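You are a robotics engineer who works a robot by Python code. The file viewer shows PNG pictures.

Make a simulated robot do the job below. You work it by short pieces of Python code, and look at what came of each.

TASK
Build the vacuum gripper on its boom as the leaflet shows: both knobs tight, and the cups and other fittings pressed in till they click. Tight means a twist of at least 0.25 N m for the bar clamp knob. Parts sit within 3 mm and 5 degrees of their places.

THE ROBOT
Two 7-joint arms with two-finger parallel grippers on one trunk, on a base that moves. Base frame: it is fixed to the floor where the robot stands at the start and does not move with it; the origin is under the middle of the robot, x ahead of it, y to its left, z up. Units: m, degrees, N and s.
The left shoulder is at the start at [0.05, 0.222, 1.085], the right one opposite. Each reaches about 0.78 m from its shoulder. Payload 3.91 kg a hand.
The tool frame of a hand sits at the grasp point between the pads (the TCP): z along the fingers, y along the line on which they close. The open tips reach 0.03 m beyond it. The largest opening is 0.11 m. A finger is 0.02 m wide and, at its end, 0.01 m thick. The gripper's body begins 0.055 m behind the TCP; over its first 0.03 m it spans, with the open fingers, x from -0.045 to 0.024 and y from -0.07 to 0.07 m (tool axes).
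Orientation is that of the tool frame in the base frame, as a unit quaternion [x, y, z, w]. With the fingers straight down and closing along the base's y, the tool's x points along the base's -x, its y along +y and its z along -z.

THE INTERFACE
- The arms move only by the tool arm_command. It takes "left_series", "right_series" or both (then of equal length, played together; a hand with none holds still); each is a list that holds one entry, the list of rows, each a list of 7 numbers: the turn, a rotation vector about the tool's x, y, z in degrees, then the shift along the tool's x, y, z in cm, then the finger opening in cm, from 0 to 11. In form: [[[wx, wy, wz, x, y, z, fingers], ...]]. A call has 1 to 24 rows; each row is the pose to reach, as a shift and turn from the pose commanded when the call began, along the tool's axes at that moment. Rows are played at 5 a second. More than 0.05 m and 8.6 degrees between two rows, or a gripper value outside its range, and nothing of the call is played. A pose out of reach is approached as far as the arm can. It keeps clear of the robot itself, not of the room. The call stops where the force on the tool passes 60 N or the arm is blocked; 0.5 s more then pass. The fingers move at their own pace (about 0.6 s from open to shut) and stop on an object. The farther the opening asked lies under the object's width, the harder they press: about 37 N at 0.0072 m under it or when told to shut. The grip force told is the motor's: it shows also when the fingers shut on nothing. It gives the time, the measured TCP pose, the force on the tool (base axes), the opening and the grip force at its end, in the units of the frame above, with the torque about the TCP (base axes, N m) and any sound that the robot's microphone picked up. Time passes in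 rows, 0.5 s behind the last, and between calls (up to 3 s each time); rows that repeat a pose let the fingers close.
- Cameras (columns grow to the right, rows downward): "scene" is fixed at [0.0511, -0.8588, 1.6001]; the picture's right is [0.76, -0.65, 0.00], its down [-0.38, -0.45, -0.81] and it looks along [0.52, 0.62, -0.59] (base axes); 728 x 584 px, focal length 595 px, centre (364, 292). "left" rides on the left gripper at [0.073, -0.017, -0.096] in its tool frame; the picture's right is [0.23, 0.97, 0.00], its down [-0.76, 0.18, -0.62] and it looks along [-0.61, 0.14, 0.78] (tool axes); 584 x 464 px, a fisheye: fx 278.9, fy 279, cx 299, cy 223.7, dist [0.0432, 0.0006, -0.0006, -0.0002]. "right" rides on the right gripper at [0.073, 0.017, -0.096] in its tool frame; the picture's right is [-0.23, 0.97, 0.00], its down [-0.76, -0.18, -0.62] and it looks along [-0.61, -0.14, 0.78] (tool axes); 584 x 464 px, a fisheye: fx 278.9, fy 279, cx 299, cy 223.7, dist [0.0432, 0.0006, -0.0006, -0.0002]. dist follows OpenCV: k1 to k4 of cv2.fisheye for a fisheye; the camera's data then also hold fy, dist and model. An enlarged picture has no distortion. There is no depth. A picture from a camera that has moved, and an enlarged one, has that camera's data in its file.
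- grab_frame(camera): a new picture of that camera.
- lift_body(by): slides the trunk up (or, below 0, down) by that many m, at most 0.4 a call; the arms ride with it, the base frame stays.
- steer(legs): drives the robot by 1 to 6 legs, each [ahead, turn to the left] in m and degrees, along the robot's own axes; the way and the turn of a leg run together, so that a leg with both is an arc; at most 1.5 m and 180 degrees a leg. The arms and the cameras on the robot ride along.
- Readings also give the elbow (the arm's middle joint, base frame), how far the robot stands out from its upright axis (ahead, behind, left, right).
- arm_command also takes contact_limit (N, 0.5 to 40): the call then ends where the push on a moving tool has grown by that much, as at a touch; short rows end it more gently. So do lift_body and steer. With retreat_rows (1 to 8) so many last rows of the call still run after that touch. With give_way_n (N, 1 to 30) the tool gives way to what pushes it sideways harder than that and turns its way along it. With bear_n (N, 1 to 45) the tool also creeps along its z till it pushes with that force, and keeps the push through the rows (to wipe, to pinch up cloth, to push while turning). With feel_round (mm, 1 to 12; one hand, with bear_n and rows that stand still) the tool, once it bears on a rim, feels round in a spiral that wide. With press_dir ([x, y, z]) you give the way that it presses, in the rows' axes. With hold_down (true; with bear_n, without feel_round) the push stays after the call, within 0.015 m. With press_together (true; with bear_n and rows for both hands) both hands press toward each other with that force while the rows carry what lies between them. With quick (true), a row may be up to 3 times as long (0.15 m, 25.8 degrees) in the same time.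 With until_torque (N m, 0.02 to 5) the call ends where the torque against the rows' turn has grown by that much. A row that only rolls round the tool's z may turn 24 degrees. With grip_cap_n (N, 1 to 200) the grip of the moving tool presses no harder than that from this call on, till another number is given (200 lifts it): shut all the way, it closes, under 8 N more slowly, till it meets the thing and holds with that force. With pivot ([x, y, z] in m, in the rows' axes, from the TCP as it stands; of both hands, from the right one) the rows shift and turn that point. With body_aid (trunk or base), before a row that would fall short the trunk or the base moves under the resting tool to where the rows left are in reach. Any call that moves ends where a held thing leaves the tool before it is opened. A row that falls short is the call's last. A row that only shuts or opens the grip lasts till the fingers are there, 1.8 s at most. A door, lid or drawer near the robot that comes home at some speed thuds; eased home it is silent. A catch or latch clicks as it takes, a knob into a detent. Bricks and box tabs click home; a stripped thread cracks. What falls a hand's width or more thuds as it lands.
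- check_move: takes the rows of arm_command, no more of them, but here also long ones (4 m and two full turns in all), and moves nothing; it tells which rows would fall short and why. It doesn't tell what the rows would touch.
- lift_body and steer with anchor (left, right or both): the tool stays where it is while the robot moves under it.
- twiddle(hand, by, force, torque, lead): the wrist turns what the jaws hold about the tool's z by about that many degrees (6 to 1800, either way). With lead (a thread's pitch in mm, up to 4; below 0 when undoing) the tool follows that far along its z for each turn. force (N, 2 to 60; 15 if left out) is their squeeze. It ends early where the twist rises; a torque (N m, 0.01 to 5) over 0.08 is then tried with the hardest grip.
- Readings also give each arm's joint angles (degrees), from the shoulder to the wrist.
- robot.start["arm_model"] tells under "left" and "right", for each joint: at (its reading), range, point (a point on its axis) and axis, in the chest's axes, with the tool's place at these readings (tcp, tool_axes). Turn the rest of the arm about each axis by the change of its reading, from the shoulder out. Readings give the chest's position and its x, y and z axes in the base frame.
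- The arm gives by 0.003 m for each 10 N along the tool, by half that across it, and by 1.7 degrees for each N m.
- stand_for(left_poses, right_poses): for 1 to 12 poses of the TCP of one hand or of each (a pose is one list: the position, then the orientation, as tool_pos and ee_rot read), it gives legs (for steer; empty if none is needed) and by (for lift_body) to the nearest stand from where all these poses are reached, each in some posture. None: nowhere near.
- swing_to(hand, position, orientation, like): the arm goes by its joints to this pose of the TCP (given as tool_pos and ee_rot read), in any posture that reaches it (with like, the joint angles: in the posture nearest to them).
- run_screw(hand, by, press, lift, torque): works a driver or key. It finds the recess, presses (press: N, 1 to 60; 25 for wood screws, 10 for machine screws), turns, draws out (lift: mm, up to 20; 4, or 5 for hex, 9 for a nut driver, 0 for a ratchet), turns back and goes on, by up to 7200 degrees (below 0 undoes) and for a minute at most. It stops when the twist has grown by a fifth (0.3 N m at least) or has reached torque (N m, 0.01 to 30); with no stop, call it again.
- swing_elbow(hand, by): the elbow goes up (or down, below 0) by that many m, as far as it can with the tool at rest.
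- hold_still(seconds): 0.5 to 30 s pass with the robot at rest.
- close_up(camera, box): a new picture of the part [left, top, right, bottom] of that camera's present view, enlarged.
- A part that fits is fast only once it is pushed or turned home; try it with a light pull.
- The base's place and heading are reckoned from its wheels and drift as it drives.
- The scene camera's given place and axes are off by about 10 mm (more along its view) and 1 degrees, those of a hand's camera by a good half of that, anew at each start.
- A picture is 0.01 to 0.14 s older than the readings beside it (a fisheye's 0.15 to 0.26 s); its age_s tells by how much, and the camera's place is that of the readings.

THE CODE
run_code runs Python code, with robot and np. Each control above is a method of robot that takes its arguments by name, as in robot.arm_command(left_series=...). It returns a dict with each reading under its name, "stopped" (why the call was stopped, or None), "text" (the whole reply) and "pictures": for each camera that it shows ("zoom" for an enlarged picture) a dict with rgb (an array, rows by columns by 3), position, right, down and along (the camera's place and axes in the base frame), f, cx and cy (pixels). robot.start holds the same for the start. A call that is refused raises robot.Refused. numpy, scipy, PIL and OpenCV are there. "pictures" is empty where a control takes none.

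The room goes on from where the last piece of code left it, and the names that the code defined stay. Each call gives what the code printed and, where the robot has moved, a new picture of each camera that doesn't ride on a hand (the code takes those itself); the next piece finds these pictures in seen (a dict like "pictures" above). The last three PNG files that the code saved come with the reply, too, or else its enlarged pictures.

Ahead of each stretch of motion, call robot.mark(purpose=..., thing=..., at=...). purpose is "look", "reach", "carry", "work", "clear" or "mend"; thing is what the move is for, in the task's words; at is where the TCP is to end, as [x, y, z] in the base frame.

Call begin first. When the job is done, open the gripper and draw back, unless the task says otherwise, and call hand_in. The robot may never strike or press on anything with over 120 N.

Request:
begin()

```text
The code runs in /workdir/runs/start0.
t: 0.0
left_tool_pos: [0.4164, 0.0969, 1.2503]
left_ee_rot: [0.0, 1.0, 0.0, 0.0]
left_wrist_force: [0.0, 0.2, -0.1]
left_ft_torque: [-0.01, 0.0, 0.01]
left_finger_gap: 0.1099
left_grasp_force: 0.0
left_joint angles: [139.8, 15.6, -101.1, 60.9, -48.0, 115.2, -129.7]
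left_elbow: [0.2416, 0.2817, 1.304]
right_tool_pos: [0.358, -0.2991, 1.2336]
right_ee_rot: [0.0, 1.0, -0.001, 0.0]
right_wrist_force: [-0.1, 0.0, -0.1]
right_ft_torque: [-0.01, -0.03, -0.01]
right_finger_gap: 0.11
right_grasp_force: 0.1
right_joint angles: [-13.5, 138.2, 43.7, 83.5, -42.4, 111.0, -152.0]
right_elbow: [0.1166, -0.4087, 1.3064]
trunk travel left (down, up): [-0.327, 0.155]
robot x, y, heading: [0.0017, 0.0035, 0.0]
stands out: [0.464, 0.293, 0.352, 0.484]
chest position: [-0.0009, 0.0007, 1.085]
chest axes: [[1.0, 0.0, 0.0], [0.0, 1.0, 0.0], [0.0, 0.0, 1.0]]
at 0 s; pictures: scene
```

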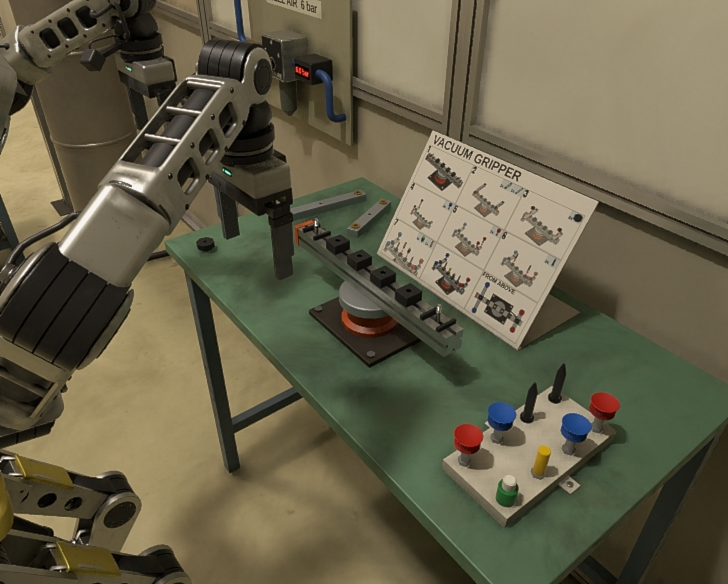

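```python
from PIL import Image
import numpy as np
def save(p,name):
    Image.fromarray(p['rgb']).save(name)
r=robot.close_up(camera='scene',box=[370,120,610,360])
print(r['text'])
z=r['pictures']['zoom']; print(z['rgb'].shape,{k:v for k,v in z.items() if k!='rgb'})
save(z,'leaf.png')
print(robot.start.keys())
print(robot.start['arm_model'])
```

```text
2.43 times; it has an f, cx and cy of its own
(584, 728, 3) {'position': array([ 0.0511, -0.8588,  1.6001]), 'right': array([ 0.7624, -0.6471,  0.    ]), 'down': array([-0.3803, -0.4481, -0.8091]), 'along': array([ 0.5235,  0.6169, -0.5877]), 'f': 1448.1, 'cx': 57.4, 'cy': 418.5, 'age_s': 0.046}
dict_keys(['stopped', 'text', 't', 'left_tool_pos', 'left_ee_rot', 'left_wrist_force', 'left_ft_torque', 'left_finger_gap', 'left_grasp_force', 'left_joint angles', 'left_elbow', 'right_tool_pos', 'right_ee_rot', 'right_wrist_force', 'right_ft_torque', 'right_finger_gap', 'right_grasp_force', 'right_joint angles', 'right_elbow', 'trunk travel left (down, up)', 'robot x, y, heading', 'stands out', 'chest position', 'chest axes', 'pictures', 'arm_model'])
{'left': {'at': [139.78, 15.58, -101.06, 60.87, -48.03, 115.16, -129.73], 'range': [[-66.0, 170.0], [-23.0, 147.0], [-147.0, 147.0], [2.0, 144.0], [-164.0, 164.0], [-115.0, 115.0], [-172.0, 172.0]], 'point': [[0.05, 0.1578, 0.0], [0.05, 0.2222, 0.0], [0.1055, 0.2462, 0.0657], [0.2414, 0.2833, 0.2204], [0.3026, 0.2331, 0.2718], [0.4161, 0.097, 0.3551], [0.4161, 0.0969, 0.3001]], 'axis': [[0.0, -1.0, 0.0], [-0.7636, 0.0, 0.6457], [-0.622, -0.2685, -0.7355], [0.7162, 0.1847, -0.673], [-0.5793, 0.6951, -0.4257], [0.7683, 0.6401, -0.0003], [-0.0001, 0.0006, 1.0]], 'slides': [False, False, False, False, False, False, False], 'tcp': [0.4161, 0.0968, 0.1651], 'tool_axes': [[-1.0, -0.0012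, -0.0001], [-0.0012, 1.0, -0.0006], [0.0001, -0.0006, -1.0]]}, 'right': {'at': [-13.51, 138.23, 43.74, 83.51, -42.37, 111.04, -152.04], 'range': [[-66.0, 170.0], [-23.0, 147.0], [-147.0, 147.0], [2.0, 144.0], [-164.0, 164.0], [-115.0, 115.0], [-172.0, 172.0]], 'point': [[0.05, -0.1578, 0.0], [0.05, -0.2222, 0.0], [0.0656, -0.2817, 0.0647], [0.1181, -0.4102, 0.2214], [0.1957, -0.3843, 0.2683], [0.3572, -0.2987, 0.3386], [0.3572, -0.2986, 0.2836]], 'axis': [[0.0, -1.0, 0.0], [-0.9723, 0.0, 0.2336], [0.1742, -0.6661, 0.7252], [-0.5598, 0.5389, 0.6294], [0.8246, 0.4371, 0.3592], [-0.4686, 0.8834, 0.0007], [-0.0002, 0.0007, -1.0]], 'slides': [False, False, False, False, False, False, False], 'tcp': [0.3571, -0.2985, 0.1486], 'tool_axes': [[-1.0, 0.0003, 0.0002], [0.0003, 1.0, 0.0007], [-0.0002, 0.0007, -1.0]]}}
at 0 s; pictures: leaf.png
```

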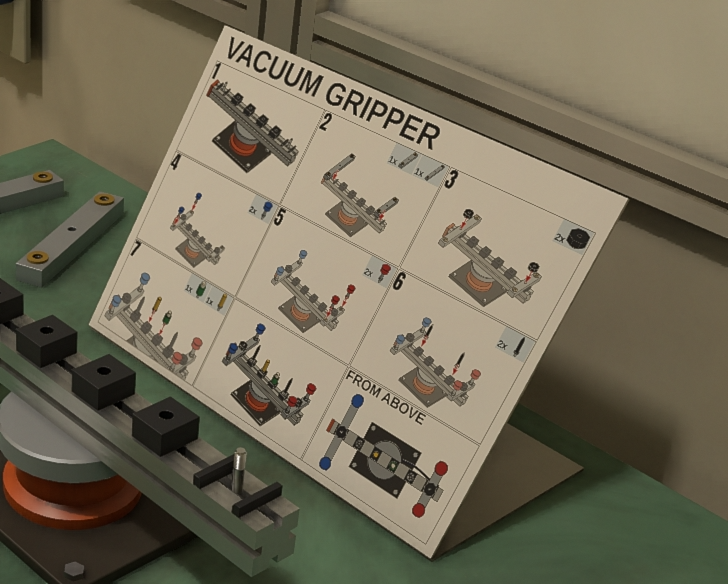

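```python
def zoom(cam,box,name):
    r=robot.close_up(camera=cam,box=box); z=r['pictures']['zoom']; save(z,name); return z
z1=zoom('scene',[415,135,536,232],'a.png')
z2=zoom('scene',[480,180,601,277],'b.png')
z3=zoom('scene',[435,245,556,342],'c.png')
```

```text
at 0 s; pictures: a.png, b.png, c.png
```

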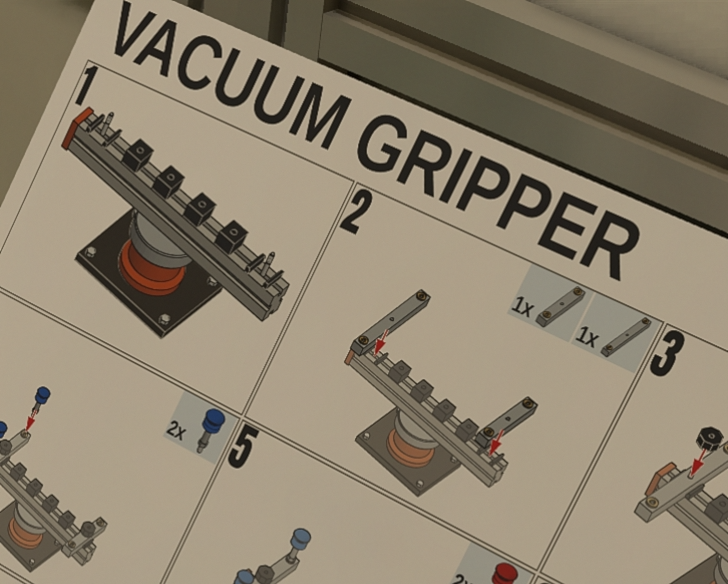

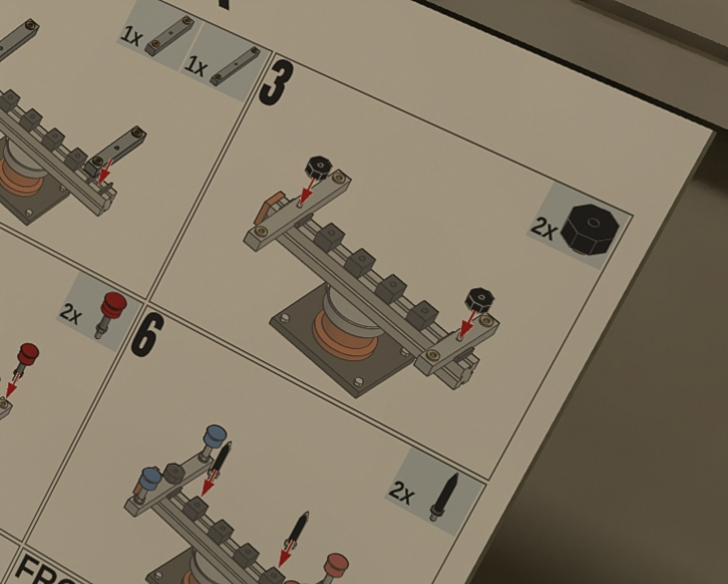

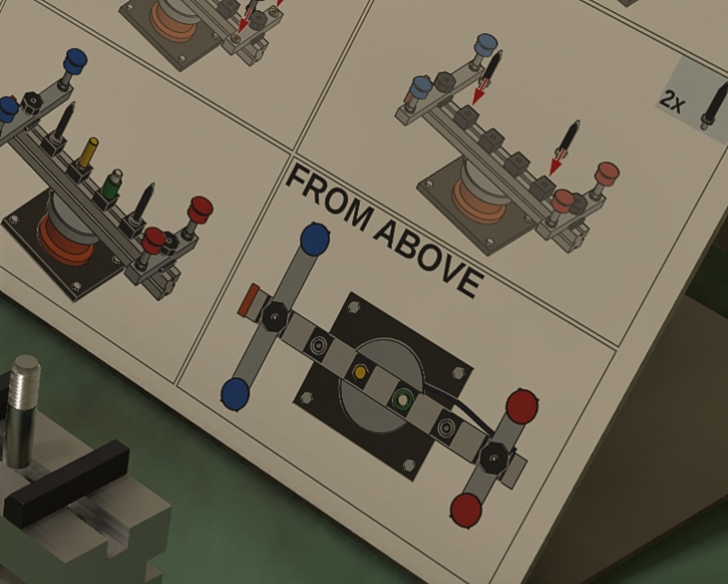

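```python
z1=zoom('scene',[372,190,493,287],'a.png')
z2=zoom('scene',[435,350,645,530],'b.png')
z3=zoom('scene',[280,170,480,370],'c.png')
```

```text
at 0 s; pictures: a.png, b.png, c.png
```

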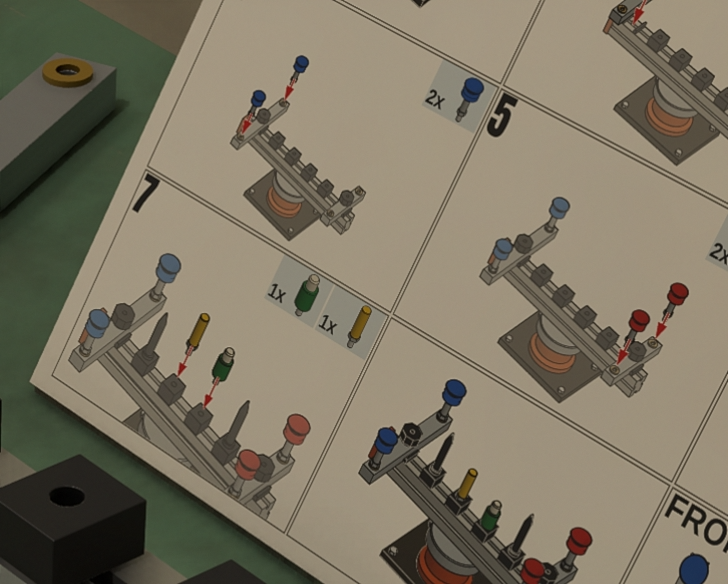

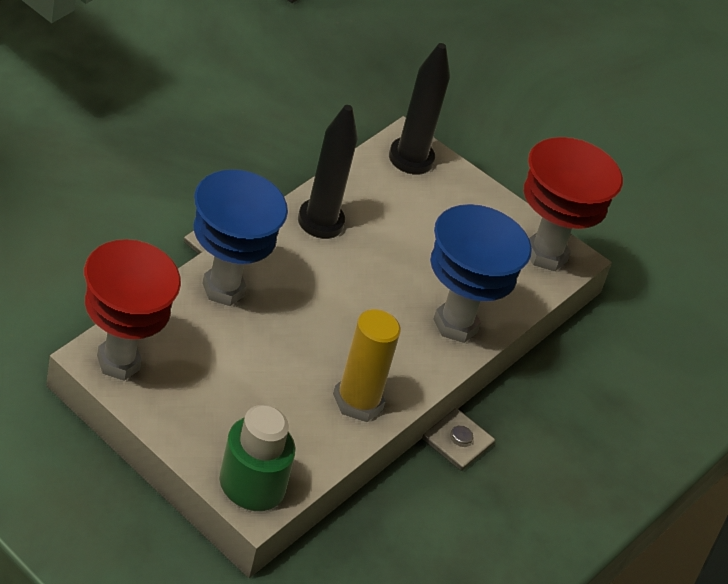

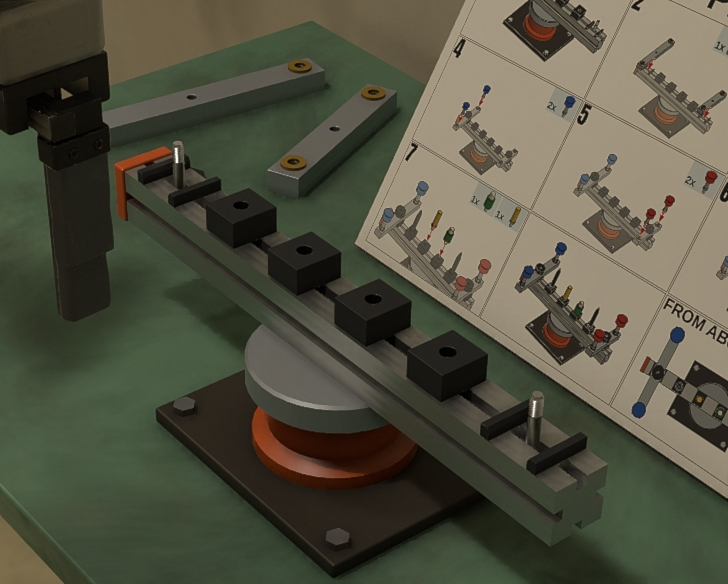

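```python
L0=robot.grab_frame(camera='left')['pictures']['left']; save(L0,'a.png')
R0=robot.grab_frame(camera='right')['pictures']['right']; save(R0,'b.png')
for p in (L0,R0): print({k:v for k,v in p.items() if k!='rgb'})
z3=zoom('scene',[160,170,400,330],'c.png')
```

```text
{'position': array([0.3432, 0.081 , 1.3449]), 'right': array([-2.300e-01,  9.732e-01,  3.000e-04]), 'down': array([0.7614, 0.1797, 0.6228]), 'along': array([ 0.606 ,  0.1435, -0.7824]), 'f': 278.9, 'cx': 299.0, 'cy': 223.7, 'fy': 279.0, 'dist': array([ 0.0432,  0.0006, -0.0006, -0.0002]), 'model': 'fisheye', 'age_s': 0.236}
{'position': array([ 0.2842, -0.2827,  1.3277]), 'right': array([ 2.285e-01,  9.736e-01, -8.000e-04]), 'down': array([ 0.7615, -0.1781,  0.6232]), 'along': array([ 0.6066, -0.143 , -0.7821]), 'f': 278.9, 'cx': 299.0, 'cy': 223.7, 'fy': 279.0, 'dist': array([ 0.0432,  0.0006, -0.0006, -0.0002]), 'model': 'fisheye', 'age_s': 0.219}
at 0 s; pictures: a.png, b.png, c.png
```

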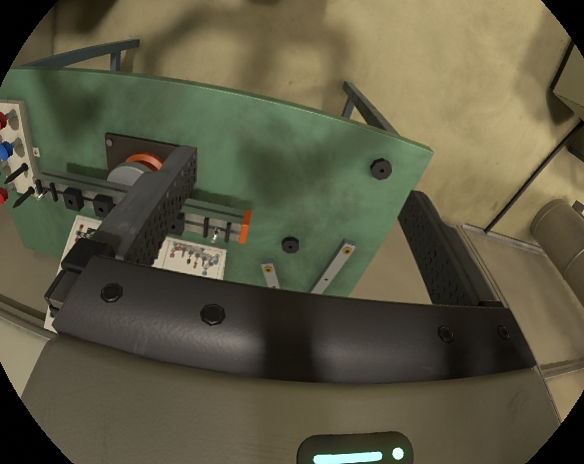

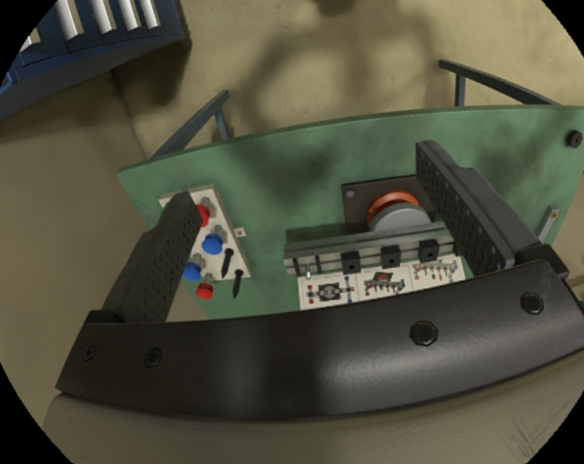

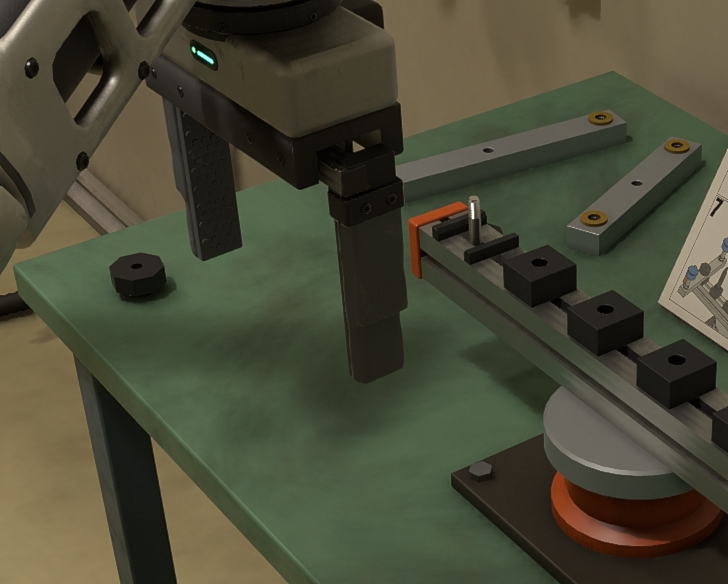

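```python
import cv2
from scipy.spatial.transform import Rotation as Rot
np.set_printoptions(precision=4,suppress=True)
def ray(p,u,v):
    if p.get('model')=='fisheye':
        K=np.array([[p['f'],0,p['cx']],[0,p['fy'],p['cy']],[0,0,1.]])
        xy=cv2.fisheye.undistortPoints(np.array([[[u,v]]],float),K,np.array(p['dist'],float))[0,0]
    else: xy=np.array([(u-p['cx'])/p['f'],(v-p['cy'])/p['f']])
    d=xy[0]*np.array(p['right'])+xy[1]*np.array(p['down'])+np.array(p['along'])
    return np.array(p['position'],float),d/np.linalg.norm(d)
def proj(p,X):
    X=np.array(X,float)-np.array(p['position']); c=np.array([X@p['right'],X@p['down'],X@p['along']])
    if p.get('model')=='fisheye':
        r=np.hypot(c[0],c[1]); th=np.arctan2(r,c[2]); k=p['dist']
        td=th*(1+k[0]*th**2+k[1]*th**4+k[2]*th**6+k[3]*th**8)
        return np.array([p['cx']+p['f']*td*c[0]/r,p['cy']+p['fy']*td*c[1]/r])
    return np.array([p['cx']+p['f']*c[0]/c[2],p['cy']+p['f']*c[1]/c[2]])
def onz(p,u,v,z):
    o,d=ray(p,u,v); return o+d*(z-o[2])/d[2]
def tri(*obs):
    A=np.zeros((3,3));b=np.zeros(3);rs=[]
    for p,u,v in obs:
        o,d=ray(p,u,v);M=np.eye(3)-np.outer(d,d);A+=M;b+=M@o;rs.append((o,M))
    X=np.linalg.solve(A,b)
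    return X,[round(1000*float(np.linalg.norm(M@(X-o))),1) for o,M in rs]
S0=robot.start['pictures']['scene']
La=zoom('left',[190,140,410,316],'a.png')
Ra=zoom('right',[270,160,470,320],'b.png')
Lb=zoom('left',[0,90,200,250],'c.png')
for p in (La,Ra,Lb): print({k:v for k,v in p.items() if k!='rgb'},p['rgb'].shape)
```

```text
{'position': array([0.3432, 0.081 , 1.3449]), 'right': array([-0.23  ,  0.9732,  0.0003]), 'down': array([0.7614, 0.1797, 0.6228]), 'along': array([ 0.606 ,  0.1435, -0.7824]), 'f': 682.9, 'cx': 288.8, 'cy': 279.8, 'age_s': 0.236} (584, 584, 3)
{'position': array([ 0.2842, -0.2827,  1.3277]), 'right': array([ 0.2285,  0.9736, -0.0008]), 'down': array([ 0.7615, -0.1781,  0.6232]), 'along': array([ 0.6066, -0.143 , -0.7821]), 'f': 706.6, 'cx': 76.2, 'cy': 241.3, 'age_s': 0.219} (584, 584, 3)
{'position': array([0.3432, 0.081 , 1.3449]), 'right': array([-0.23  ,  0.9732,  0.0003]), 'down': array([0.7614, 0.1797, 0.6228]), 'along': array([ 0.606 ,  0.1435, -0.7824]), 'f': 391.0, 'cx': 728.3, 'cy': 426.1, 'age_s': 0.236} (584, 584, 3)
at 0 s; pictures: a.png, b.png, c.png
```

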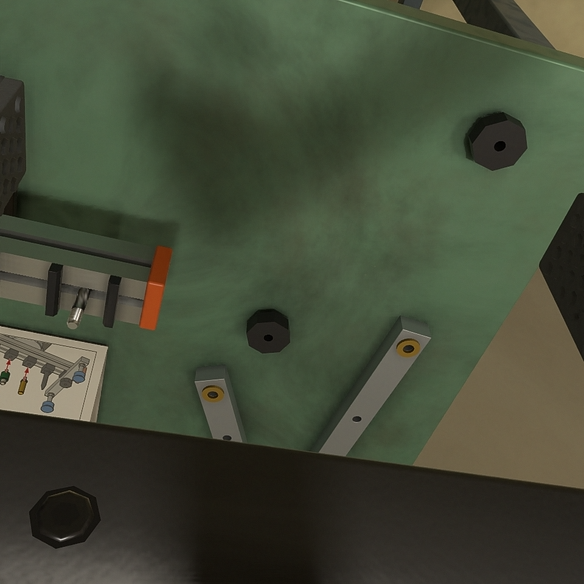

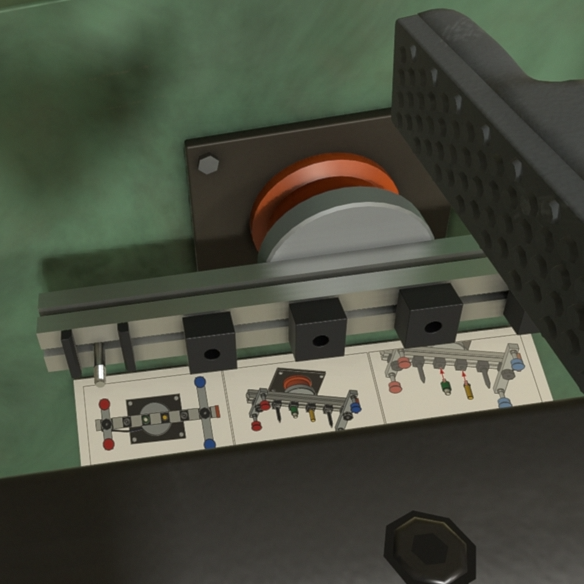

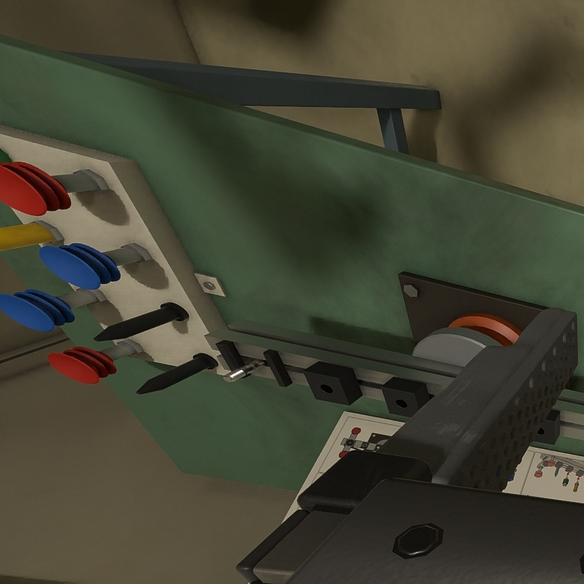

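```python
Sa=zoom('scene',[285,180,406,277],'a.png')
Sb=zoom('scene',[350,255,471,352],'b.png')
Rb=zoom('right',[150,170,290,310],'c.png')
```

```text
at 0 s; pictures: a.png, b.png, c.png
```

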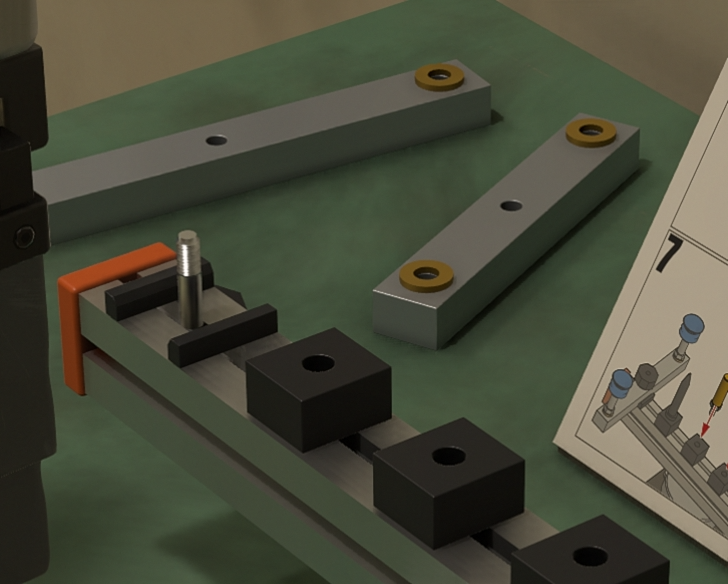

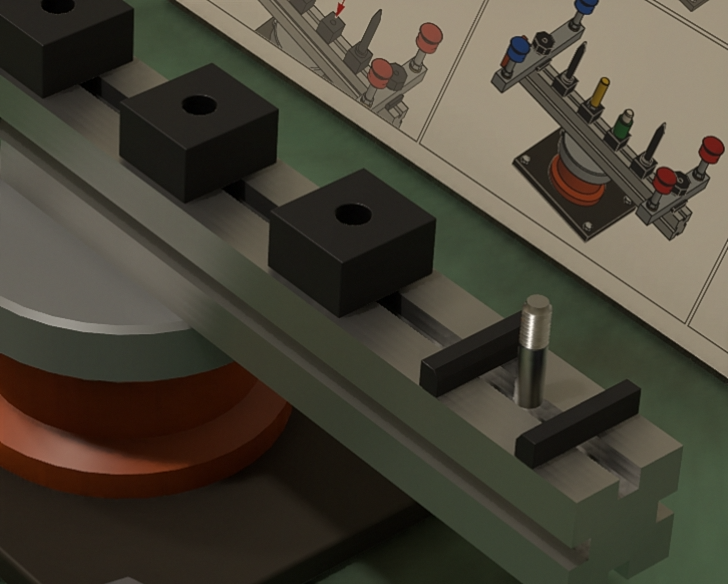

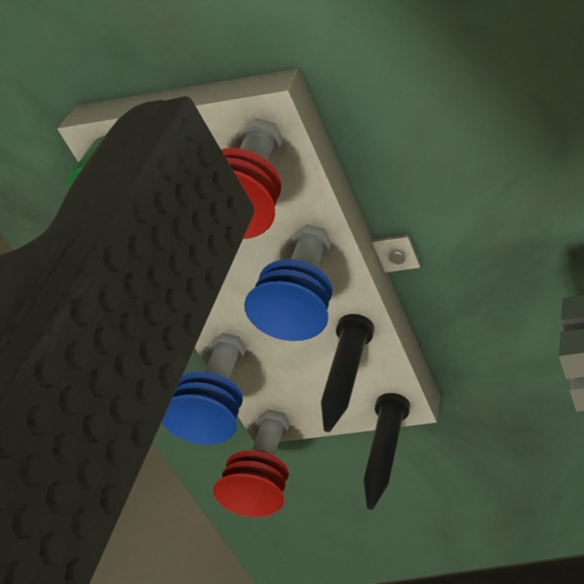

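```python
St=z2; Sk=z3
obs={
'studA':[(Sa,187,236),(La,72,325)],
'studB':[(Sb,538,301),(Ra,100,382),(Lb,226,378)],
's1':[(Sa,318,362),(Lb,541,431)],
's2':[(Sa,449,456),(Ra,433,326)],
's3':[(Sb,199,104),(Ra,320,341),(Lb,401,403)],
's4':[(Sb,353,213),(Ra,212,353),(Lb,326,389)],
'sb_near':[(Sa,426,273),(La,212,394)],
'sb_c':[(Sa,511,205),(La,227,438)],
'lb_c':[(Sa,216,140),(La,357,419)],
'k1':[(Sk,135,266),(La,499,146)],
'pin1':[(St,347,108),(Rb,328,428),(Lb,96,338)],
'pin2':[(St,441,46),(Rb,370,506),(Lb,137,392)],
'tscrew':[(Rb,397,256),(Lb,210,285)],
'pscrew':[(S0,370.5,354),(Ra,208,164),(Lb,411,291)],
'blue1':[(St,241,204),(Rb,286,311),(Lb,66,268)],
'red2':[(St,575,170),(Rb,249,495),(Lb,74,368)],
'blue2':[(St,483,239),(Rb,200,418),(Lb,26,313)],
}
for k,v in obs.items(): print(k,*tri(*v))
```

```text
studA [0.6655 0.0128 1.0135] [2.7, 2.7]
studB [ 0.648  -0.3502  1.015 ] [4.1, 1.7, 4.0]
s1 [ 0.6631 -0.0611  0.9992] [2.9, 2.9]
s2 [ 0.6585 -0.1318  0.9989] [2.3, 2.3]
s3 [ 0.6554 -0.2036  1.0011] [4.0, 1.2, 2.9]
s4 [ 0.6524 -0.2741  1.001 ] [4.3, 1.0, 4.1]
sb_near [0.8613 0.1249 0.8787] [2.5, 2.5]
sb_c [0.9304 0.1521 0.8747] [2.9, 2.9]
lb_c [0.8705 0.2796 0.8739] [2.1, 2.1]
k1 [0.5401 0.2906 0.8803] [1.3, 1.3]
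pin1 [ 0.6738 -0.5326  0.9592] [5.3, 3.8, 5.5]
pin2 [ 0.7442 -0.536   0.9594] [5.8, 4.0, 6.0]
tscrew [ 0.6497 -0.5061  0.8546] [2.7, 2.7]
pscrew [ 0.5869 -0.2508  0.875 ] [4.0, 1.5, 5.0]
blue1 [ 0.6031 -0.5303  0.9421] [5.5, 3.2, 6.8]
red2 [ 0.7408 -0.6163  0.9404] [6.2, 4.8, 6.7]
blue2 [ 0.6707 -0.613   0.9403] [5.5, 4.4, 6.9]
at 0 s; pictures: none, as the robot has not moved
```

```python
from scipy.optimize import least_squares
def tag(p,cam,stand=0):
    p['cam']=cam;p['stand']=stand;return p
for p in (S0,Sa,Sb,St,Sk): tag(p,'scene')
for p in (L0,La,Lb): tag(p,'left')
for p in (R0,Ra,Rb): tag(p,'right')
CAL={'scene':np.zeros(6),'left':np.zeros(6),'right':np.zeros(6)}
def corr(p,cal=None):
    cal=CAL if cal is None else cal
    c=cal[p['cam']]
    R=np.array([p['right'],p['down'],p['along']],float).T
    U,_,Vt=np.linalg.svd(R);R=U@Vt
    q={k:v for k,v in p.items() if k!='rgb'}
    pos=np.array(p['position'])+R@c[:3]
    R2=R@Rot.from_rotvec(c[3:]).as_matrix()
    q['position']=pos;q['right'],q['down'],q['along']=R2.T
    return q
def bundle0(obs):
    names=list(obs); X0=np.array([tri(*obs[n])[0] for n in names])
    cams=['scene','left','right']
    sig={'scene':[.006,.006,.012,.01,.01,.01],'left':[.0035]*3+[.006]*3,'right':[.0035]*3+[.006]*3}
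    def f(x):
        cal={c:x[6*i:6*i+6] for i,c in enumerate(cams)}
        X=x[18:].reshape(-1,3);r=[];cache={}
        for n,Xi in zip(names,X):
            for p,u,v in obs[n]:
                if id(p) not in cache: cache[id(p)]=corr(p,cal)
                r+=list((proj(cache[id(p)],Xi)-[u,v])/1.5)
        for c in cams: r+=list(cal[c]/sig[c])
        return np.array(r)
    s=least_squares(f,np.r_[np.zeros(18),X0.ravel()],x_scale=0.01)
    for i,c in enumerate(cams): CAL[c]=s.x[6*i:6*i+6]
    print('rms',np.sqrt(np.mean(s.fun**2)),CAL)
    return dict(zip(names,s.x[18:].reshape(-1,3)))
P=bundle0(obs)
for k,v in P.items(): print(k,v)
zt=0.853
print('table corners',onz(corr(S0),166,243,zt),onz(corr(Sk),613,71,zt),onz(corr(L0),433,150,zt),onz(corr(R0),118,173,zt),onz(corr(S0),470,583,zt),onz(corr(S0),727,384,zt))
zb=P['sb_near'][2]
print('rings',onz(corr(Sa),591,129,zb),onz(corr(Sa),439,74,zb),onz(corr(La),408,348,zb),'k2',onz(corr(La),268,338,P['k1'][2]))
Sr=zoom('scene',[0,330,300,584],'a.png')
```

```text
rms 0.2851026175085802 {'scene': array([-0.0004, -0.0026, -0.0018,  0.0016,  0.001 , -0.0053]), 'left': array([ 0.0012, -0.0016, -0.0025,  0.0001, -0.0046,  0.0063]), 'right': array([-0.0002,  0.0013,  0.0032,  0.0013,  0.0029, -0.0023])}
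studA [0.6625 0.0111 1.0175]
studB [ 0.6445 -0.3501  1.0191]
s1 [ 0.6601 -0.0626  1.0033]
s2 [ 0.6571 -0.1326  1.0026]
s3 [ 0.6519 -0.2046  1.0049]
s4 [ 0.6486 -0.2746  1.0049]
sb_near [0.8568 0.1212 0.885 ]
sb_c [0.925  0.1477 0.8815]
lb_c [0.8653 0.2742 0.881 ]
k1 [0.5383 0.2879 0.885 ]
pin1 [ 0.6704 -0.5312  0.9632]
pin2 [ 0.74   -0.5347  0.9635]
tscrew [ 0.6386 -0.4974  0.8662]
pscrew [ 0.5842 -0.2514  0.8788]
blue1 [ 0.5999 -0.5289  0.9457]
red2 [ 0.7368 -0.6146  0.9444]
blue2 [ 0.6673 -0.6112  0.9441]
table corners [0.4849 0.3916 0.853 ] [1.0885 0.3729 0.853 ] [0.4778 0.39   0.853 ] [ 0.4308 -0.715   0.853 ] [ 0.4157 -0.6432  0.853 ] [ 1.0384 -0.6958  0.853 ]
rings [0.992  0.1726 0.885 ] [0.9751 0.2553 0.885 ] [0.7525 0.2904 0.885 ] k2 [0.769  0.1599 0.885 ]
at 0 s; pictures: a.png
```

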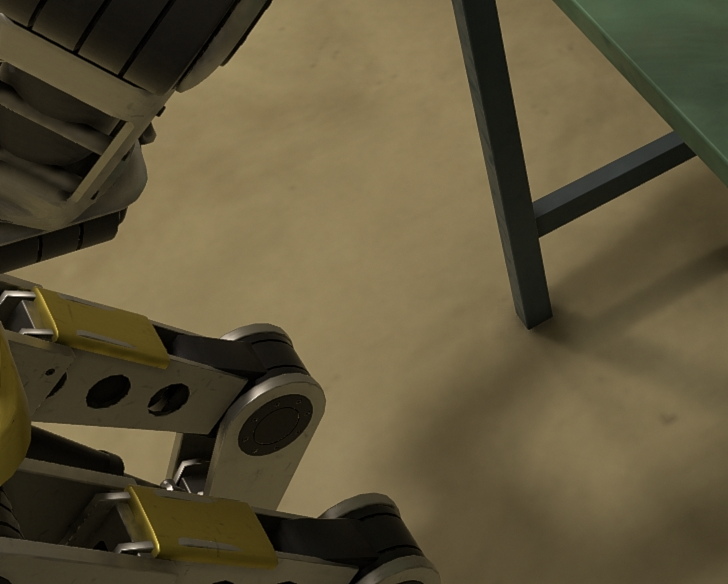

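```python
def ony(p,u,v,y):
    o,d=ray(p,u,v); return o+d*(y-o[1])/d[1]
for y in (0.08,0.12,0.16): print('left knee',ony(Sr,322,400,y),'right knee',ony(Sr,436,575,-y-0.05))
for y in (0,-0.08,-0.12): print('trunk',ony(Sr,147,180,y),ony(Sr,125,220,y),ony(Sr,30,420,y))
def Rdown(yaw):  # fingers down; yaw = heading of the tool's -x
    return Rot.from_euler('z',yaw,degrees=True)*Rot.from_quat([0,1,0,0])
def pose(x,y,z,yaw): return [x,y,z]+list(Rdown(yaw).as_quat())
LB=pose(0.83,0.28,0.895,-9);SB=pose(0.89,0.135,0.895,21);PA=pose(0.625,0.013,1.06,-3);PB=pose(0.61,-0.348,1.06,-3)
K1=pose(0.538,0.288,0.895,0);K2=pose(0.769,0.16,0.895,0);KA=pose(0.6625,0.011,1.06,0);KB=pose(0.6445,-0.35,1.06,-30)
rp=[pose(0.53,-0.527,0.96,0),pose(0.737,-0.615,0.96,0),pose(0.775,0.005,1.13,0),pose(0.55,0.017,1.13,0),pose(0.72,-0.353,1.13,0)]
for nm,l,r in (('long',[LB,PA],None),('short',[SB,PB],None),('left all',[LB,PA,SB,PB,K1,K2,KA,KB],None),('right',None,rp),('all',[LB,PA,SB,PB,K1,K2,KA,KB],rp)):
    kw={}
    if l: kw['left_poses']=l
    if r: kw['right_poses']=r
    try: print(nm,robot.stand_for(**kw)['text'])
    except Exception as e: print(nm,e)
```

```text
left knee [0.1865 0.08   0.4267] right knee [ 0.1945 -0.13    0.3894]
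left knee [0.1923 0.12   0.3767] right knee [ 0.1866 -0.17    0.4558]
left knee [0.1981 0.16   0.3267] right knee [ 0.1787 -0.21    0.5223]
trunk [0.1161 0.     0.8515] [0.0928 0.     0.8253] [-0.0182  0.      0.6841]
trunk [ 0.11   -0.08    0.9212] [ 0.0889 -0.08    0.8975] [-0.0117 -0.08    0.7695]
trunk [ 0.107  -0.12    0.9561] [ 0.0869 -0.12    0.9336] [-0.0085 -0.12    0.8121]
long legs: [[0.0, 14.0], [0.3092, 0.0], [0.0, -14.0]]
by: 0.0
short legs: [[0.0, -18.4], [0.2372, 0.0], [0.0, -41.6]]
by: 0.0
left all legs: [[0.0, -26.6], [0.3354, 0.0], [0.0, 11.6]]
by: 0.0
right legs: [[0.0, -14.0], [0.3092, 0.0], [0.0, 29.0]]
by: 0.1
all legs: None
by: None
at 0 s; pictures: scene
```

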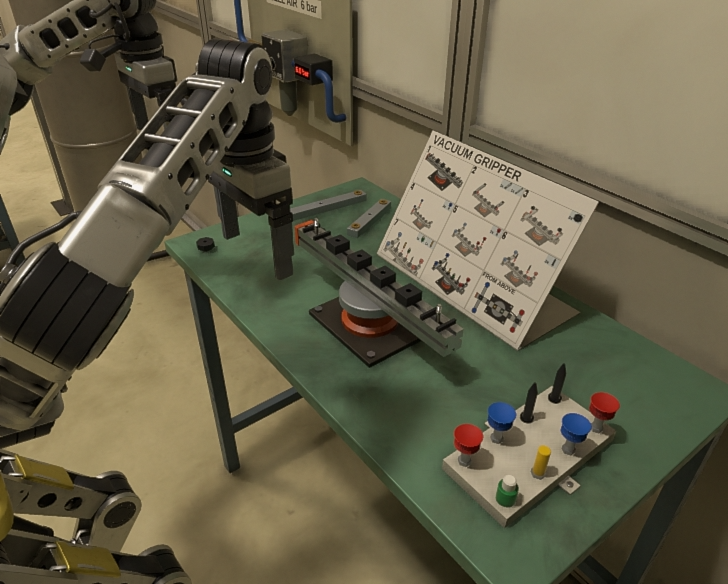

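```python
AM=robot.start['arm_model']
def rodr(a,t):
    K=np.array([[0,-a[2],a[1]],[a[2],0,-a[0]],[-a[1],a[0],0]]);return np.eye(3)+np.sin(t)*K+(1-np.cos(t))*K@K
_AM={h:dict(at=np.radians(m['at']),pt=np.array(m['point']),ax=np.array(m['axis'])/np.linalg.norm(m['axis'],axis=1)[:,None],tcp=np.array(m['tcp']),R=np.array(m['tool_axes']).T,rg=np.radians(m['range'])) for h,m in AM.items()}
def fk(h,q):
    m=_AM[h];R=np.eye(3);t=np.zeros(3);pts=[];axs=[]
    for i in range(7):
        pts.append(R@m['pt'][i]+t);axs.append(R@m['ax'][i])
        Ri=rodr(m['ax'][i],q[i]-m['at'][i]);t=t+R@(m['pt'][i]-Ri@m['pt'][i]);R=R@Ri
    return R@m['tcp']+t,R@m['R'],np.array(pts),np.array(axs)
def ik(h,p,Rm,q0,it=80):
    m=_AM[h];q=np.array(q0,float);lo,hi=m['rg'].T
    for k in range(it):
        t,R,pts,axs=fk(h,q)
        e=np.r_[p-t,0.3*Rot.from_matrix(Rm@R.T).as_rotvec()]
        J=np.vstack([np.cross(axs,t-pts).T,0.3*axs.T])
        Jp=J.T@np.linalg.inv(J@J.T+1e-4*np.eye(6))
        g=0.15*(np.exp(-(q-lo)/0.25)-np.exp(-(hi-q)/0.25)) if k<it-10 else np.zeros(7)
        dq=Jp@e+(np.eye(7)-Jp@J)@g
        dq*=min(1,0.3/np.abs(dq).max()) if np.abs(dq).max()>0 else 1
        q=np.clip(q+dq,lo,hi)
    t,R,pts,axs=fk(h,q)
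    err=np.linalg.norm(np.r_[p-t,0.3*Rot.from_matrix(Rm@R.T).as_rotvec()])
    return q,err,np.degrees(np.minimum(q-lo,hi-q).min()),pts[3]
def evalstand(h,poses,x,y,hd,z,q0):
    Rc=Rot.from_euler('z',hd,degrees=True).as_matrix();c=np.array([x,y,z]);q=np.radians(q0)
    for nm,ps in poses:
        q2,err,mg,el=ik(h,Rc.T@(np.array(ps[:3])-c),Rc.T@Rot.from_quat(ps[3:]).as_matrix(),q)
        print(f'  {nm:6s} err {err*1000:5.1f} margin {mg:5.1f}',np.degrees(q2).round(0),'elbow',(Rc@el+c).round(2))
        q=q2
lp=list(zip('LB PA SB PB K2 KA K1 KB'.split(),[LB,PA,SB,PB,K2,KA,K1,KB]))
for st in ((0.30,-0.15,-15,1.085),(0.30,-0.12,-15,1.15),(0.28,-0.05,0,1.15),(0.28,-0.10,-25,1.15)):
    print(st);evalstand('left',lp,*st,robot.start['left_joint angles'])
rpp=list(zip('red1 red2 blueF blueN redF'.split(),rp))
for st in ((0.30,-0.15,-15,1.2),(0.30,-0.15,0,1.2),(0.30,-0.12,10,1.2)):
    print(st);evalstand('right',rpp,*st,robot.start['right_joint angles'])
```

```text
(0.3, -0.15, -15, 1.085)
  LB     err  30.5 margin   0.0 [  99.   81. -100.   78.  -88.   89. -172.] elbow [0.54 0.32 1.09]
  PA     err   0.0 margin  12.1 [ 135.   68.  -99.  131.  -55.  103. -102.] elbow [0.57 0.29 1.17]
  SB     err   0.0 margin  29.5 [  99.   61. -104.   74.  -84.   85. -131.] elbow [0.63 0.25 1.11]
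  PB     err   0.0 margin  17.1 [124.  -6. -96.  79. -54.  88. -86.] elbow [ 0.63 -0.06  1.25]
  K2     err   0.0 margin  26.1 [ 100.   84. -101.  107.  -89.   89. -142.] elbow [0.53 0.32 1.09]
  KA     err   0.0 margin  13.2 [ 134.   65. -103.  125.  -59.  102. -105.] elbow [0.58 0.28 1.18]
  K1     err   3.8 margin   0.0 [  79.  141.  -87.  133.  -87.   82. -172.] elbow [0.25 0.3  1.13]
  KB     err   0.0 margin  17.2 [ 121.   -6.  -97.   73.  -57.   91. -118.] elbow [ 0.64 -0.06  1.24]
(0.3, -0.12, -15, 1.15)
  LB     err   3.0 margin   0.0 [  88.   79. -100.   81.  -88.   78. -172.] elbow [0.55 0.34 1.14]
  PA     err   0.0 margin   6.7 [121.  64. -98. 137. -66.  94. -95.] elbow [0.6  0.3  1.22]
  SB     err   0.0 margin  36.7 [  89.   57. -101.   74.  -87.   78. -127.] elbow [0.64 0.27 1.14]
  PB     err   0.0 margin  11.8 [114. -11. -96.  76. -65.  85. -83.] elbow [ 0.64 -0.06  1.26]
  K2     err   0.0 margin  36.0 [  89.   79. -102.  108.  -94.   78. -136.] elbow [0.55 0.34 1.15]
  KA     err   0.0 margin  14.1 [ 121.   62. -102.  130.  -69.   93.  -98.] elbow [0.6  0.29 1.23]
  K1     err   0.0 margin   7.3 [  54.  133.  -92.  137.  -94.   52. -161.] elbow [0.32 0.34 1.26]
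  KB     err   0.0 margin  12.1 [ 111.  -11.  -96.   70.  -67.   88. -116.] elbow [ 0.65 -0.06  1.25]
(0.28, -0.05, 0, 1.15)
  LB     err   0.0 margin   4.1 [  87.   44.  -99.   65.  -87.   80. -168.] elbow [0.56 0.36 1.14]
  PA     err   0.0 margin  29.3 [ 118.   28. -100.  115.  -66.   84. -100.] elbow [0.57 0.3  1.27]
  SB     err   0.0 margin  34.5 [  87.   15. -101.   39.  -83.   80. -135.] elbow [0.62 0.23 1.13]
  PB     err 209.1 margin   0.0 [ 111.  -23.  -91.   37.  -69.   93. -103.] elbow [0.58 0.04 1.24]
  K2     err   0.0 margin  37.5 [  90.   42. -103.   90.  -90.   77. -132.] elbow [0.57 0.36 1.15]
  KA     err   0.0 margin  30.9 [ 117.   26. -102.  106.  -67.   84. -104.] elbow [0.58 0.29 1.27]
  K1     err   0.0 margin   5.9 [  82.   95.  -99.  138. -102.   78. -136.] elbow [0.32 0.47 1.15]
  KB     err 203.7 margin   0.0 [ 108.  -23.  -91.   34.  -72.   94. -134.] elbow [0.58 0.04 1.23]
(0.28, -0.1, -25, 1.15)
  LB     err   0.0 margin   0.5 [  90.   92. -102.   84.  -89.   78. -172.] elbow [0.56 0.35 1.15]
  PA     err   0.0 margin   4.1 [119.  74. -95. 140. -67.  99. -91.] elbow [0.62 0.3  1.2 ]
  SB     err   0.0 margin  36.5 [  88.   70. -100.   79.  -88.   78. -125.] elbow [0.64 0.28 1.14]
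  PB     err   0.0 margin  21.0 [113.  -2. -99.  78. -65.  86. -80.] elbow [ 0.65 -0.06  1.26]
  K2     err   0.0 margin  33.0 [  87.   91. -100.  111.  -95.   78. -135.] elbow [0.56 0.35 1.15]
  KA     err   0.0 margin  11.4 [119.  73. -98. 133. -70.  99. -94.] elbow [0.62 0.29 1.2 ]
  K1     err   0.0 margin   5.2 [  37.  142.  -96.  138.  -89.   33. -162.] elbow [0.38 0.32 1.33]
  KB     err 244.2 margin   0.0 [ -66.  147.   81.   88.  -68.   84. -105.] elbow [0.7  0.11 1.25]
(0.3, -0.15, -15, 1.2)
  red1   err   0.0 margin  14.6 [ -38.  116.   18.  129.  -88.   59. -144.] elbow [ 0.32 -0.66  1.3 ]
  red2   err  60.1 margin   0.0 [ -66.  142.   42.   69.  -60.   64. -172.] elbow [ 0.46 -0.6   1.28]
  blueF  err 477.4 margin   0.0 [-66. 147.  85.  82. -67.  80. -97.] elbow [ 0.48 -0.58  1.3 ]
  blueN  err 389.9 margin   0.0 [-48. 147.  88. 111. -54.  65. -77.] elbow [ 0.44 -0.57  1.37]
  redF   err  63.0 margin   0.0 [ -63.  147.   75.   90.  -66.   88. -134.] elbow [ 0.48 -0.58  1.31]
(0.3, -0.15, 0, 1.2)
  red1   err   0.0 margin   5.0 [ -47.   63.   45.  139. -106.  100. -152.] elbow [ 0.27 -0.64  1.11]
  red2   err   0.0 margin   0.3 [ -54.  117.   28.   85.  -70.   64. -172.] elbow [ 0.47 -0.63  1.27]
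  blueF  err 364.7 margin   0.0 [ -66.  147.   82.   77.  -67.   85. -100.] elbow [ 0.59 -0.52  1.3 ]
  blueN  err 317.9 margin   0.0 [-55. 147.  87. 109. -59.  72. -69.] elbow [ 0.56 -0.52  1.35]
  redF   err   0.0 margin   9.2 [ -45.  138.   54.  105.  -60.   81. -130.] elbow [ 0.52 -0.56  1.36]
(0.3, -0.12, 10, 1.2)
  red1   err   0.0 margin   4.5 [ -59.   42.   65.  138. -108.  105. -168.] elbow [ 0.25 -0.57  1.08]
  red2   err  14.7 margin   0.0 [ -25.   86.   20.   87.  -94.   85. -172.] elbow [ 0.45 -0.62  1.18]
  blueF  err 240.3 margin   0.0 [ -66.  147.   81.   78.  -67.   88. -101.] elbow [ 0.65 -0.43  1.3 ]
  blueN  err 225.1 margin   0.0 [-57. 147.  86. 112. -60.  76. -66.] elbow [ 0.63 -0.44  1.34]
  redF   err   0.0 margin  26.1 [ -28.  121.   38.  114.  -63.   85. -131.] elbow [ 0.52 -0.56  1.34]
at 0 s; pictures: none, as the robot has not moved
```

```python
zt=0.863
cS=corr(S0)
bl=onz(cS,377,254,zt);br=onz(cS,519,349,zt);e=(br-bl)/np.linalg.norm(br-bl)
def onplane(p,u,v,X,n):
    o,d=ray(p,u,v);return o+d*((X-o)@n)/(d@n)
print('leaflet',bl,br,onplane(cS,433,131,bl,e),onplane(cS,598,202,br,e))
cSa=corr(Sa)
ztop=0.8815
a=onz(cSa,373,291,ztop);b=onz(cSa,437,308,ztop);c=onz(cSa,640,128,ztop)
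print('short bar corners',a,b,c,'w',np.linalg.norm(a-b),'l',np.linalg.norm(c-b))
def height(p,X,u,v):
    zs=np.linspace(-0.15,0.15,3001);d=[np.linalg.norm(proj(p,X+[0,0,z])-[u,v]) for z in zs];i=np.argmin(d);return round(zs[i],4),round(d[i],1)
print('bar h',height(cSa,b,437,348))
cSb=corr(Sb)
print('stud',height(cSb,P['studB'],529,400),'dia',27/cSb['f']*((P['studB']-cSb['position'])@cSb['along']))
z4=P['s4'][2];a=onz(cSb,342,263,z4);print('block',a,onz(cSb,270,210,z4),onz(cSb,436,219,z4),height(cSb,a,339,316))
zr=z4-0.018+0.008
print('ribs',[onz(cSb,u,v,zr) for u,v in ((421,362),(435,372),(517,436),(531,446),(640,389),(627,379))])
cSk=corr(Sk);print('knob dia',55/cSk['f']*((P['k1']-cSk['position'])@cSk['along']))
Sk2=zoom('scene',[175,220,236,269],'a.png')
Lk1=zoom('left',[351,139,411,199],'b.png')
Lk2=zoom('left',[255,215,365,305],'c.png')
```

```text
leaflet [0.8339 0.0161 0.863 ] [ 0.8192 -0.4053  0.863 ] [0.9868 0.0107 1.1232] [ 0.9669 -0.4105  1.1234]
short bar corners [0.8351 0.1284 0.8815] [0.8462 0.1014 0.8815] [1.0137 0.1648 0.8815] w 0.02917676273715574 l 0.1790440233123944
bar h (np.float64(-0.0185), np.float64(0.1))
stud (np.float64(-0.0341), np.float64(1.1)) dia 0.007298354274315762
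block [ 0.6296 -0.29    1.0049] [ 0.6313 -0.2583  1.0049] [ 0.6648 -0.2919  1.0049] (np.float64(-0.0187), np.float64(0.1))
ribs [array([ 0.6244, -0.3277,  0.9949]), array([ 0.6242, -0.3333,  0.9949]), array([ 0.6216, -0.3671,  0.9949]), array([ 0.6214, -0.3725,  0.9949]), array([ 0.6619, -0.3745,  0.9949]), array([ 0.6624, -0.3692,  0.9949])]
knob dia 0.042179145883974145
at 0 s; pictures: a.png, b.png, c.png
```

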